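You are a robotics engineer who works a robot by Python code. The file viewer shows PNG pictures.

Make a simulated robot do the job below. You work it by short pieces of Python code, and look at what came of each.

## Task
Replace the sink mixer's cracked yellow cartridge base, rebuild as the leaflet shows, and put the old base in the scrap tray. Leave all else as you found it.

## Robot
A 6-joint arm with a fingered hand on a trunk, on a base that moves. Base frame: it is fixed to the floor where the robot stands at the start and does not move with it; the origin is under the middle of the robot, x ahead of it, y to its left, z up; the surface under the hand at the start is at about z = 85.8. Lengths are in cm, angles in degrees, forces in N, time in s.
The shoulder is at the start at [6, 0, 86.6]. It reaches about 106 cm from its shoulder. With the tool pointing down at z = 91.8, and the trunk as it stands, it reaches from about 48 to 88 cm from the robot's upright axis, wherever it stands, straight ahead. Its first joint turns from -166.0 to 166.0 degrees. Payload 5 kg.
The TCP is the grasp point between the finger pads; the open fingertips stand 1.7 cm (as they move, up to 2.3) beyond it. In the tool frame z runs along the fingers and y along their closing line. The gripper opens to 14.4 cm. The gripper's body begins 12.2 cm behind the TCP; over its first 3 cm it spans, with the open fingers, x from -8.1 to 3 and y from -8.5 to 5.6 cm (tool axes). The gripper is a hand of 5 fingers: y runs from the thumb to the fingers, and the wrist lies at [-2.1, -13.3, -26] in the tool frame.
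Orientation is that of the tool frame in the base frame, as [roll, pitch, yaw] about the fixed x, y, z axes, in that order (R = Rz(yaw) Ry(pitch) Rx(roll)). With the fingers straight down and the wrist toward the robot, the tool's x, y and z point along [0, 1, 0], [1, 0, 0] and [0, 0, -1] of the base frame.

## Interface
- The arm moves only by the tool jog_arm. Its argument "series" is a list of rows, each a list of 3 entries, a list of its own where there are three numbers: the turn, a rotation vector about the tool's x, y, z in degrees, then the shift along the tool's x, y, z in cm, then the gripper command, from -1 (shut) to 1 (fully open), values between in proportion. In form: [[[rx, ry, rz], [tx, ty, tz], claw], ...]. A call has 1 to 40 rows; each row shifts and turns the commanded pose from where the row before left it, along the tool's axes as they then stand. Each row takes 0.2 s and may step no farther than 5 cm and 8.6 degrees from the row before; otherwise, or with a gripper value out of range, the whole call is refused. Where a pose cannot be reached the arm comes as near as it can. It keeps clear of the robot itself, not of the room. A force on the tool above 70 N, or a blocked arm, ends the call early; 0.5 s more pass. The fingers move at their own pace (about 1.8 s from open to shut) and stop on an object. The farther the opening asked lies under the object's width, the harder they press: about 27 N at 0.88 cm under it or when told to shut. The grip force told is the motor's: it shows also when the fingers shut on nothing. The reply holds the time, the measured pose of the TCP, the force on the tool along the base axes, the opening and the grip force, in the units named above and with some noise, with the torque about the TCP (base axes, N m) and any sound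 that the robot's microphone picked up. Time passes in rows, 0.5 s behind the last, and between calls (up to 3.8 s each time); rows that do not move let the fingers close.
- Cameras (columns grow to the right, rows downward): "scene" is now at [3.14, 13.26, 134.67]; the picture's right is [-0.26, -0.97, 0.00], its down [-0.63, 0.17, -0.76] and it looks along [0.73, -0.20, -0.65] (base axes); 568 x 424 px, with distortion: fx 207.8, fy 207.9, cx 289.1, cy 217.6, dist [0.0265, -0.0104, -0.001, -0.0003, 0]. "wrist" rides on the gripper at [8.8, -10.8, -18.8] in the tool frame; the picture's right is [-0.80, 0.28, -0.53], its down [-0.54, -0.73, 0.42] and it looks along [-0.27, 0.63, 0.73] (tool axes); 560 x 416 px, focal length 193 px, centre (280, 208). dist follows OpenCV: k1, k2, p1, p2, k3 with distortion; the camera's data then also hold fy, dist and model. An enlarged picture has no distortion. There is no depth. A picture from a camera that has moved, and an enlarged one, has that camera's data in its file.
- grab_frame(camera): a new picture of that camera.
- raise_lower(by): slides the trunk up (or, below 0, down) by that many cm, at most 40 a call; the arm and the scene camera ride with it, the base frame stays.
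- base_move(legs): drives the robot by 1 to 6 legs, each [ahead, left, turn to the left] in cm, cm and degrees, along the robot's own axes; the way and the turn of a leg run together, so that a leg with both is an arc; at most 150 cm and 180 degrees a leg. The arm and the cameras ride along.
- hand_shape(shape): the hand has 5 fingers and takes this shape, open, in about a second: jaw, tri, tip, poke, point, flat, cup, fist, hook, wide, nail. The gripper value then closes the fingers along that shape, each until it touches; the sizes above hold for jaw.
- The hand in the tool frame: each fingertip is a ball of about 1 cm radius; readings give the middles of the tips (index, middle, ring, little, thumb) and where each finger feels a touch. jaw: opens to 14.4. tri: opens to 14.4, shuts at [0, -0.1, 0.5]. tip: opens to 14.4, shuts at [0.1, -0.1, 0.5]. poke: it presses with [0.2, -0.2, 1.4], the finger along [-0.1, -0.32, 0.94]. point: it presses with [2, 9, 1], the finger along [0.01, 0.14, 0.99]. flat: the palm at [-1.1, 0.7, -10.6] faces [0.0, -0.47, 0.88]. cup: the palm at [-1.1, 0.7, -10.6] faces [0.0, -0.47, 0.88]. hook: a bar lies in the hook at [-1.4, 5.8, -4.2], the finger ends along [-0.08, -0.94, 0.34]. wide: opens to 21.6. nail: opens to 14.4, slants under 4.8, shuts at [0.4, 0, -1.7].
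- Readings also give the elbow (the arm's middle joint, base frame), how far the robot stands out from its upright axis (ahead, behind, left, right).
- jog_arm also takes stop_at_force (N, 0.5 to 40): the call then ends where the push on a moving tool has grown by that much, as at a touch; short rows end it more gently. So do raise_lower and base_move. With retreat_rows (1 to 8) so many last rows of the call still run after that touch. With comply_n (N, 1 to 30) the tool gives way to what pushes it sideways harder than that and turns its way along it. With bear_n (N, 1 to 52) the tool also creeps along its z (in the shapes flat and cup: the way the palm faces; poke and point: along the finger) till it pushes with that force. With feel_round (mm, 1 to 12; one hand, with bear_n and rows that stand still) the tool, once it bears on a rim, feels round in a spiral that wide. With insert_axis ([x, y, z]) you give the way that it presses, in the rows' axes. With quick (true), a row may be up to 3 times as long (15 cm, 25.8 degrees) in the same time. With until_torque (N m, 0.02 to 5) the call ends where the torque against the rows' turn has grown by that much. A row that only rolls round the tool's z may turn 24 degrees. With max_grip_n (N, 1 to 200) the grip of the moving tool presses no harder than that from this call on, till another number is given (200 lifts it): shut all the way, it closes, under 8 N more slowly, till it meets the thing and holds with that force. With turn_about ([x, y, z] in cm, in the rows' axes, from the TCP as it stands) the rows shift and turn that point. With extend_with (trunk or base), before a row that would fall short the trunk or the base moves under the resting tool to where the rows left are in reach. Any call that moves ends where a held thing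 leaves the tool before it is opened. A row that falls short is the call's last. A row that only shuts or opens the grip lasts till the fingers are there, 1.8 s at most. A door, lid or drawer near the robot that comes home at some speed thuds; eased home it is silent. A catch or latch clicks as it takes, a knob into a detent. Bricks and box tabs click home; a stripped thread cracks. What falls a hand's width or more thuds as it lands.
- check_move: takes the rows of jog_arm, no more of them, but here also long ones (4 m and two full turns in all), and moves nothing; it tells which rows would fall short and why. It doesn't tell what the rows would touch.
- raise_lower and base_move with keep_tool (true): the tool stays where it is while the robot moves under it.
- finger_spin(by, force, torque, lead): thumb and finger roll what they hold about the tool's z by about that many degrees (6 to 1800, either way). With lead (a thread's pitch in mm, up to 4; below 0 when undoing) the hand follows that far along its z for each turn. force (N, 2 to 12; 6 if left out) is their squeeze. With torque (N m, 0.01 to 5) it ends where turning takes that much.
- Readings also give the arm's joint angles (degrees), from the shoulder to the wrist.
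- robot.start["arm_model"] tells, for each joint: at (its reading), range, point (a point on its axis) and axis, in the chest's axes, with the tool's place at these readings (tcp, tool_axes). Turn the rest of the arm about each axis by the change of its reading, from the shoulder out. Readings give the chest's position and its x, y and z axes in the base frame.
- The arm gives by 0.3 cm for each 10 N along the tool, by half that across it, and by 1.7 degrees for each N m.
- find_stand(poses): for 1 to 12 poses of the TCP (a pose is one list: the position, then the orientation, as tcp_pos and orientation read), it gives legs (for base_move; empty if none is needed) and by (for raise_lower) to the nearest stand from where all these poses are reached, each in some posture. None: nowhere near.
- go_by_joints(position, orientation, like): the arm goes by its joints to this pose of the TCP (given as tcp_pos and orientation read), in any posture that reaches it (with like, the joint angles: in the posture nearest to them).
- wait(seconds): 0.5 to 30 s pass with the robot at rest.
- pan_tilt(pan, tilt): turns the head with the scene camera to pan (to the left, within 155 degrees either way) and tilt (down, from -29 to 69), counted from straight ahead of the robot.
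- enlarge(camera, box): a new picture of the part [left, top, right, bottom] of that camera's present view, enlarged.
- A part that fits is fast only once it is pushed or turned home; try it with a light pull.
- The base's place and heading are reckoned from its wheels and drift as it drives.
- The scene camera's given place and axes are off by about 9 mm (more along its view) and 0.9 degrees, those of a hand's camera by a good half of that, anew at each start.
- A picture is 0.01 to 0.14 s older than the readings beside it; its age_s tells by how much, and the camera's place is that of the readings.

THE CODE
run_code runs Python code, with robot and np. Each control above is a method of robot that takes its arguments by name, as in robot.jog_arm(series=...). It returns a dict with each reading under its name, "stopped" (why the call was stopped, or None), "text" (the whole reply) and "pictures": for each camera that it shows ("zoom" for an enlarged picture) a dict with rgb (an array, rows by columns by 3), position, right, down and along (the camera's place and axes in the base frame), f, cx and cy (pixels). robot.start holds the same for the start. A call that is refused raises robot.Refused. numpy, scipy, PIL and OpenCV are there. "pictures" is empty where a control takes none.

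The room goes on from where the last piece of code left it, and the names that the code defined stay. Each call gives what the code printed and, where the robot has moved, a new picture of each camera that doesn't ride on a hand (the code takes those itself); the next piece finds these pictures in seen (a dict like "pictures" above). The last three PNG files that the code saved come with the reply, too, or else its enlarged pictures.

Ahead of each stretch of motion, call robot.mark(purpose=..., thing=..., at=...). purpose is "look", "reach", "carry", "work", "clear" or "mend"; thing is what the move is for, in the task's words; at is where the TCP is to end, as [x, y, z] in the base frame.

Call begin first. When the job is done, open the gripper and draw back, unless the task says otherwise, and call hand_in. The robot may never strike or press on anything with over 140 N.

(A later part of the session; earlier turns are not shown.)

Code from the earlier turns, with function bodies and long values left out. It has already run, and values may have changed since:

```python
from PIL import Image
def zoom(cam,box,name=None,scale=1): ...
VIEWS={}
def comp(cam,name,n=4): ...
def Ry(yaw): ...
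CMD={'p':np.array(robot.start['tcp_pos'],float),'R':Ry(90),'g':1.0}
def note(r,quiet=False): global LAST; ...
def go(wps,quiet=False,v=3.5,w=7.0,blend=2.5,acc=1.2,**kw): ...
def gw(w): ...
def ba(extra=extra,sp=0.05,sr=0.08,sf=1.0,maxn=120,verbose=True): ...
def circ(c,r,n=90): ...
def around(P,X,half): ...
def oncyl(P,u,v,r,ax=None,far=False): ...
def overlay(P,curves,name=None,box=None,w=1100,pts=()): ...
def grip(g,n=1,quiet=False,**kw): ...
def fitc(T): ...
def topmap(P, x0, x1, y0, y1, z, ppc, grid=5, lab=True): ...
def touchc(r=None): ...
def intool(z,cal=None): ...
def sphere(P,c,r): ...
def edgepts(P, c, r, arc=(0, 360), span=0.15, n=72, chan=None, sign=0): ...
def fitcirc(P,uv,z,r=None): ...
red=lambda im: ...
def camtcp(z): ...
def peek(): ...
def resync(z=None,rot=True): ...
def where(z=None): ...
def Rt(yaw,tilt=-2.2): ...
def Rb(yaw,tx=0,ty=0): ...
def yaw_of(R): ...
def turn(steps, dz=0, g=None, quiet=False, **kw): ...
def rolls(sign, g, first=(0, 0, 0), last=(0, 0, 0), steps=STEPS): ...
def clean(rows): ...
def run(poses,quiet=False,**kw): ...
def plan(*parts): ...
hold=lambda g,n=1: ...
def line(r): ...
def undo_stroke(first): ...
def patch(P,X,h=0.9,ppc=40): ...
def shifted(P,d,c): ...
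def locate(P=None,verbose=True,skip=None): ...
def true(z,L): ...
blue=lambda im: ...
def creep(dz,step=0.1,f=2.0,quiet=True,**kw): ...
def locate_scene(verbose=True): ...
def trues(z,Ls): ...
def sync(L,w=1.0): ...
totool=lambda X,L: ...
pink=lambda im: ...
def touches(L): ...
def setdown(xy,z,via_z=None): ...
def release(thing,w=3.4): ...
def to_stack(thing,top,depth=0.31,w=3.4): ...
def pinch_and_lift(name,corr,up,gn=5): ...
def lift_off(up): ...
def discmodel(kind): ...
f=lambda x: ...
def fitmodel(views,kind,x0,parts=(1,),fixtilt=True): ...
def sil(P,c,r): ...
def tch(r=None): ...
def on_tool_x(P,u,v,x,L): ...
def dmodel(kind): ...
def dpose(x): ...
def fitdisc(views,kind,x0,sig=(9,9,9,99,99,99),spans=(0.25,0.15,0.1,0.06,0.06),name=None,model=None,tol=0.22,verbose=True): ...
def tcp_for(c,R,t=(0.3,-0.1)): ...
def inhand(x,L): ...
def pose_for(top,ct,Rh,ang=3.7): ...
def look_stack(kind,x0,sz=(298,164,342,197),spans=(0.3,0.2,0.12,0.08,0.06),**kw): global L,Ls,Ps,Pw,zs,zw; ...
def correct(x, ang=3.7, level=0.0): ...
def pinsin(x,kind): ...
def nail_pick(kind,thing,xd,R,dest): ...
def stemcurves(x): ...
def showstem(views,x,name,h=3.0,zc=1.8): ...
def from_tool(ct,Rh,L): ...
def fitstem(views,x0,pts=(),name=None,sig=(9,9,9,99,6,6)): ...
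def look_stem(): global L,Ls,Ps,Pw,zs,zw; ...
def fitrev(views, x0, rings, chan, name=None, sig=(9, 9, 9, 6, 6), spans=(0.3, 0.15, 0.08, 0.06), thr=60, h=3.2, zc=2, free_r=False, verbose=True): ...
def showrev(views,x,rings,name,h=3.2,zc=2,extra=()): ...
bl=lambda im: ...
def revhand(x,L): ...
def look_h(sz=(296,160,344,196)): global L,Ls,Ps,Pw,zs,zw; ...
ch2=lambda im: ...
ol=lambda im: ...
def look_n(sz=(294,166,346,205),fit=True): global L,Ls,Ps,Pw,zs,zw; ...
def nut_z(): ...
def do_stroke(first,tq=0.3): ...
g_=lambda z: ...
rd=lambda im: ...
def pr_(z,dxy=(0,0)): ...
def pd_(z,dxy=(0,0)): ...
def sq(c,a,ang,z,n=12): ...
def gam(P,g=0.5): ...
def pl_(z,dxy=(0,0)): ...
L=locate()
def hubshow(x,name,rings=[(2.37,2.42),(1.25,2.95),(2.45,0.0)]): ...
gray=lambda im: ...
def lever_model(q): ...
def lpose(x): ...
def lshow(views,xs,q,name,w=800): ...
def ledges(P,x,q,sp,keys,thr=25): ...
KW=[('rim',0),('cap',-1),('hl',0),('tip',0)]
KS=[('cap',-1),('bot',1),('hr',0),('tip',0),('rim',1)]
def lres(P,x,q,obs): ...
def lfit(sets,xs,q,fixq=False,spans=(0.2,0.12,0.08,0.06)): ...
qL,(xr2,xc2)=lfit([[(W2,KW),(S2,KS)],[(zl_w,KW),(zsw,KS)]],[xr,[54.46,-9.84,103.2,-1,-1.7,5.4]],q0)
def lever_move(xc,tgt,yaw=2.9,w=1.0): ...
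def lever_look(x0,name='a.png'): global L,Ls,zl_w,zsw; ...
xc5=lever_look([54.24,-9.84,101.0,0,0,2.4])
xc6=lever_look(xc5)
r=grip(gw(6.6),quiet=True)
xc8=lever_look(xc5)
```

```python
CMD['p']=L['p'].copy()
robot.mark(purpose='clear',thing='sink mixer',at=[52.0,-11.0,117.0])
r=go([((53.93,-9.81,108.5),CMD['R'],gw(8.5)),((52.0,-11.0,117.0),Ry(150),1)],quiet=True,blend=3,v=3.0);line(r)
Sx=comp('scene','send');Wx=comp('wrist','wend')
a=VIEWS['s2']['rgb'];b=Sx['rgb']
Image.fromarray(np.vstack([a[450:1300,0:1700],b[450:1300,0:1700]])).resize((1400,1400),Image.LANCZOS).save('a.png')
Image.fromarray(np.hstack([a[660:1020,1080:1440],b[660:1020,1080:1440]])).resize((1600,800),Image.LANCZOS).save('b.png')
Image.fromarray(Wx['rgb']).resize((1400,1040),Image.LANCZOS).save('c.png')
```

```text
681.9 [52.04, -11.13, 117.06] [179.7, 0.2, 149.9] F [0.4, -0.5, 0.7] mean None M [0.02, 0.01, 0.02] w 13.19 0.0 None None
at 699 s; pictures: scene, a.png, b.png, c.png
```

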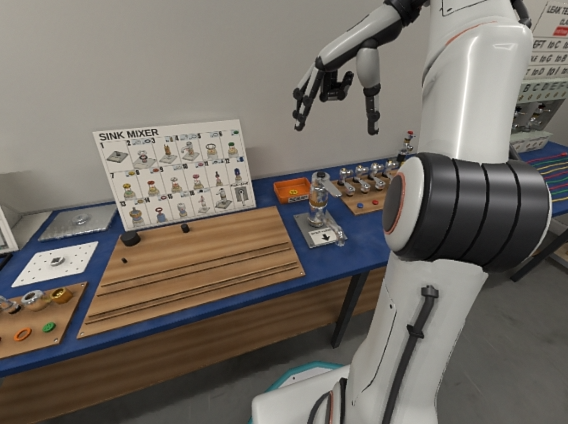

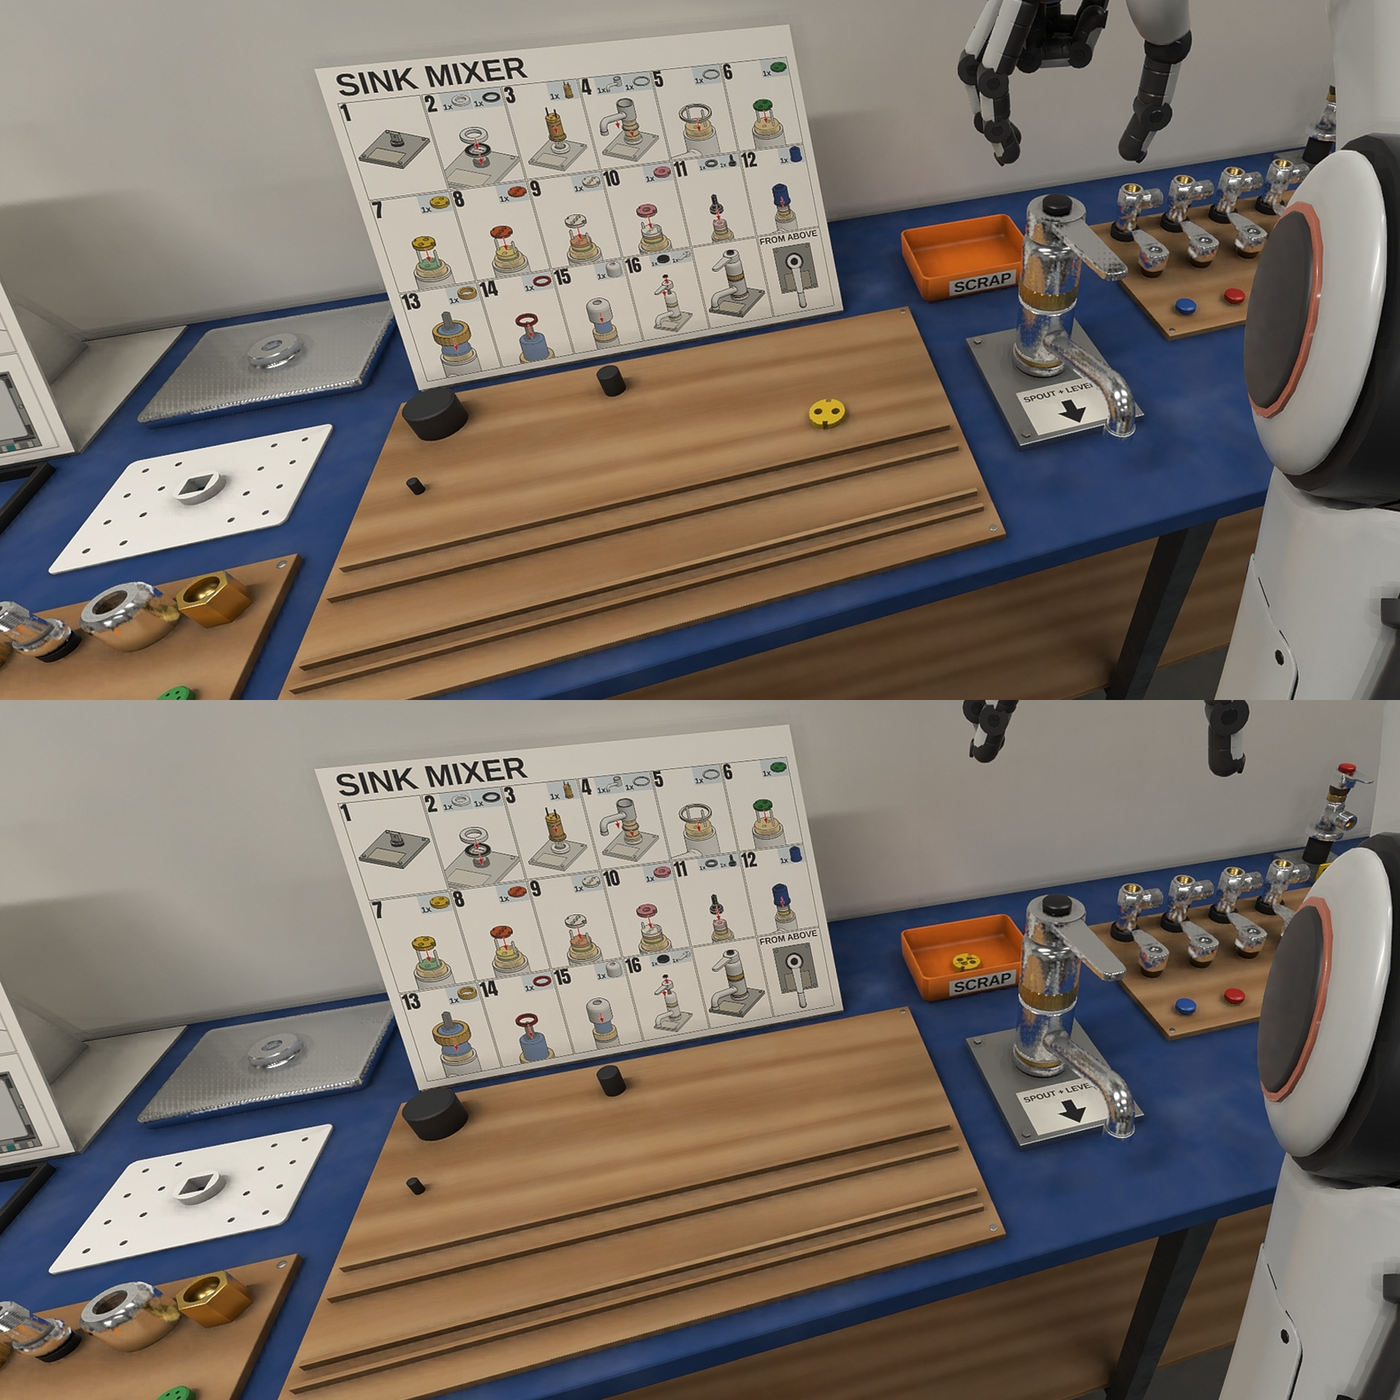

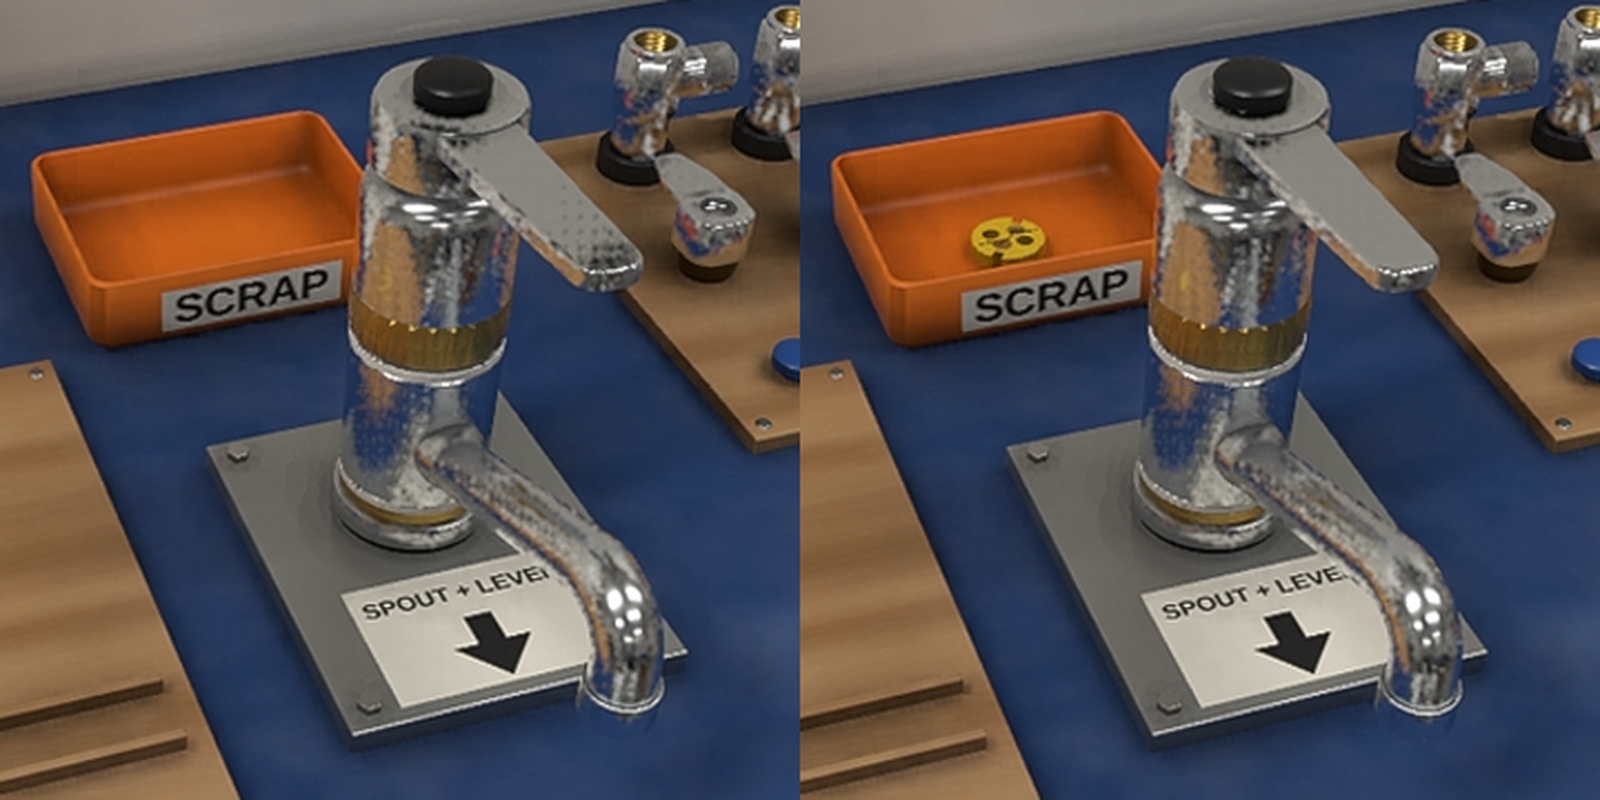

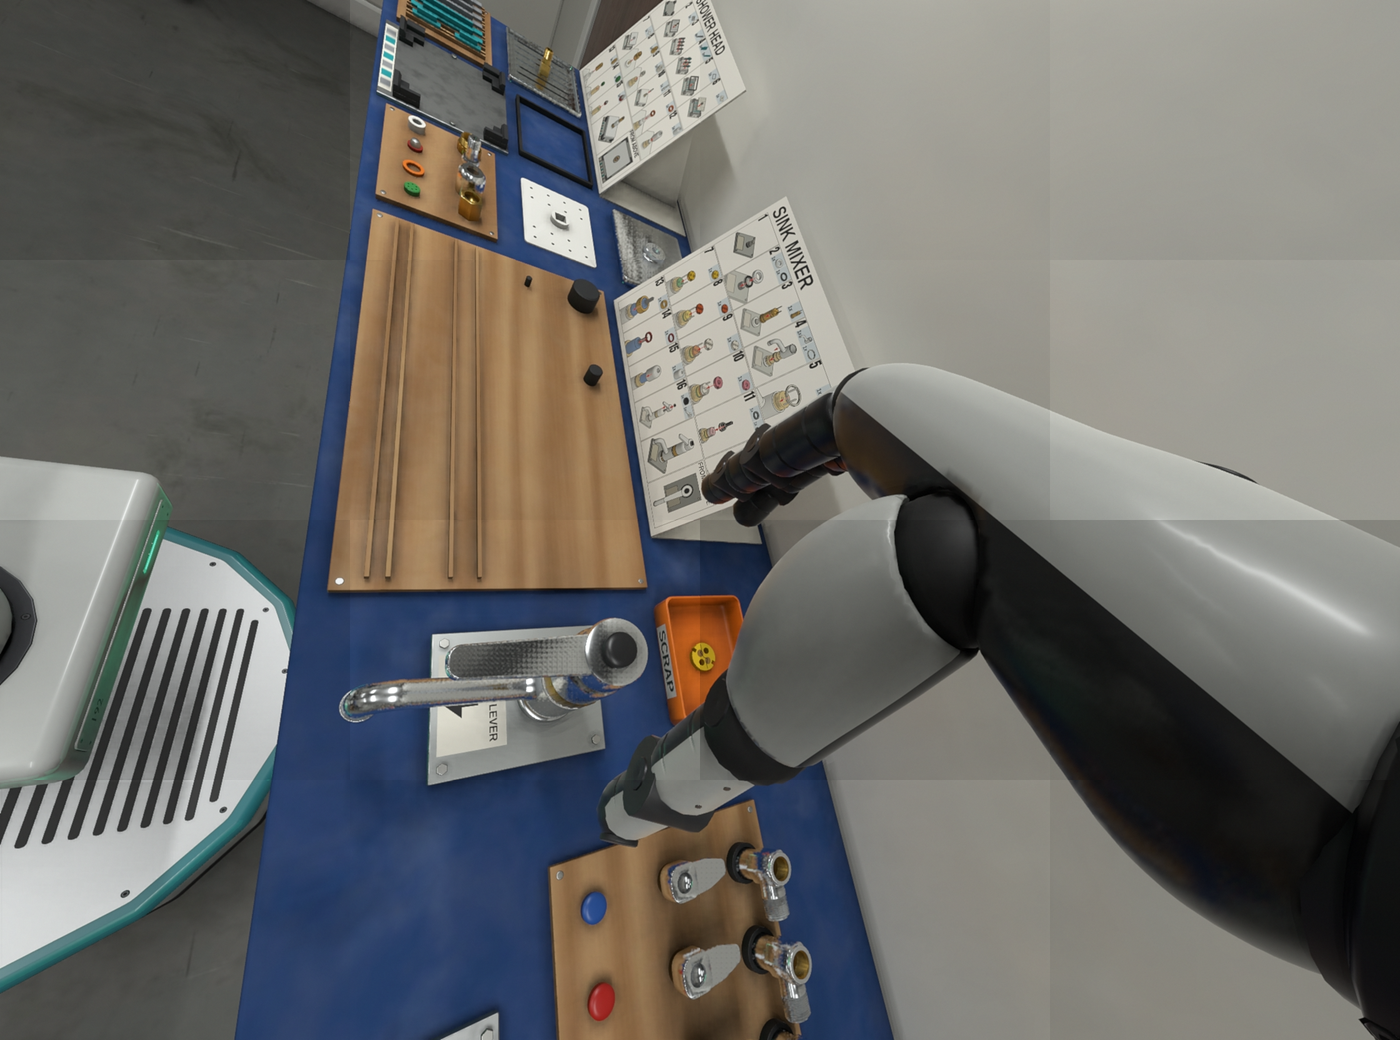

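```python
r=robot.wait(seconds=1.0);note(r,True);line(r)
L=locate();Ls=locate_scene(False)
Wf=true(VIEWS['tmp'],L)
zsw=trues(zoom('scene',[300,165,352,204]),Ls)
_,(x,)=lfit([[(Wf,KW),(zsw,KS)]],[xc8],qL,fixq=True);print('start',xr2)
zt=zoom('scene',[272,172,352,252],'a.png',2)
```

```text
702.2 [52.03, -11.12, 117.04] [179.8, 0.0, 150.0] F [0.2, -0.2, 0.3] mean [0.07, 0.23, -0.17] M [0.04, 0.04, 0.03] w 13.65 0.0 None None
located [ 52.01 -11.05 116.96] [179.83   0.12 149.96] +- [0.03 0.02 0.03] reading [ 52.03 -11.12 117.04] n 1434 ['BR', 'FR', 'pBR', 'pFL', 'pFR', 'rF', 'rB', 'FL'] d [ 0.16 -0.07  0.05 -0.04 -0.08 -0.03]
[  2.41   2.36   1.23   2.98   2.4    1.41   1.1    2.06   2.69 -10.88]
[ 54.13  -9.84 101.    -0.18  -0.22   2.15]
start [ 54.18  -9.82 100.96  -0.02  -0.07   2.67]
at 725 s; pictures: scene, a.png
```

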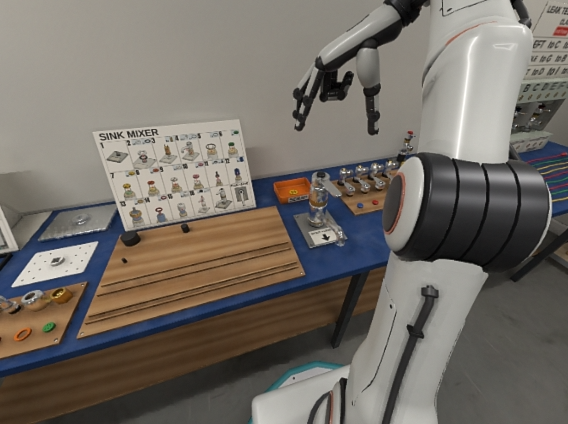

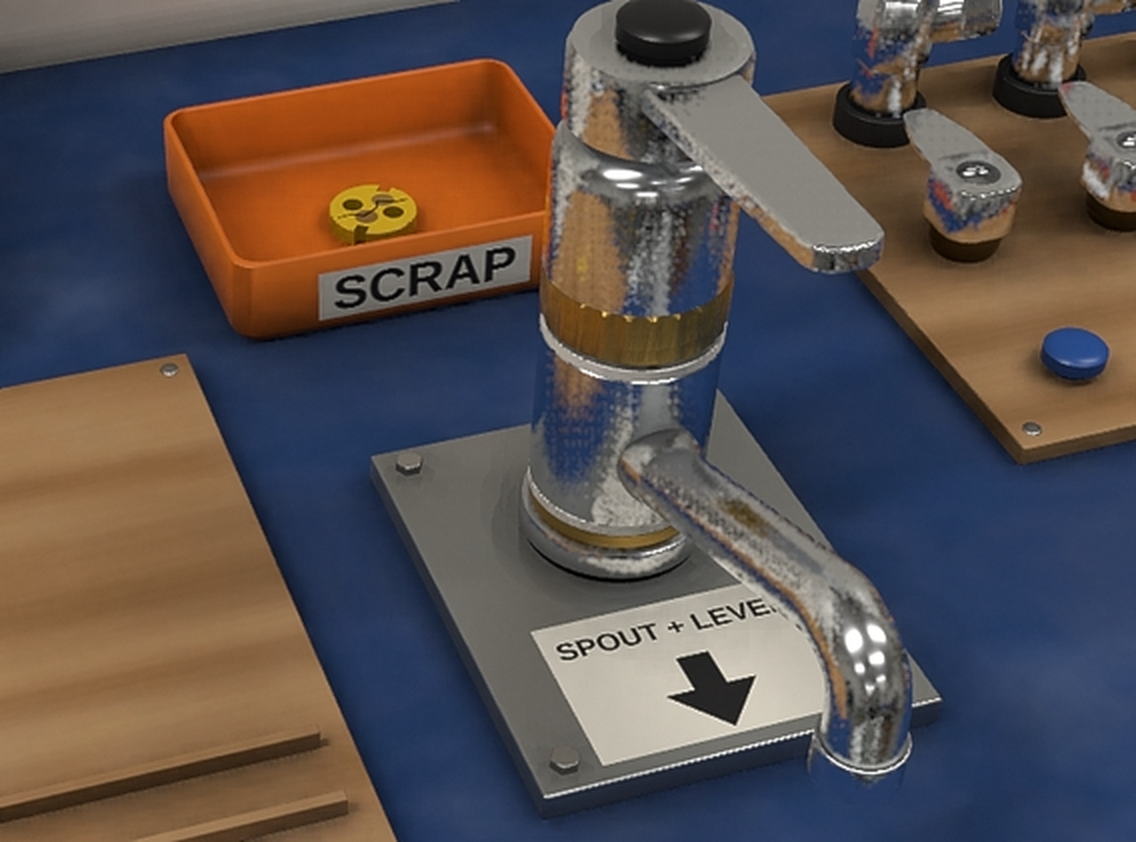

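Request:
hand_in()

```text
Handed in.
```

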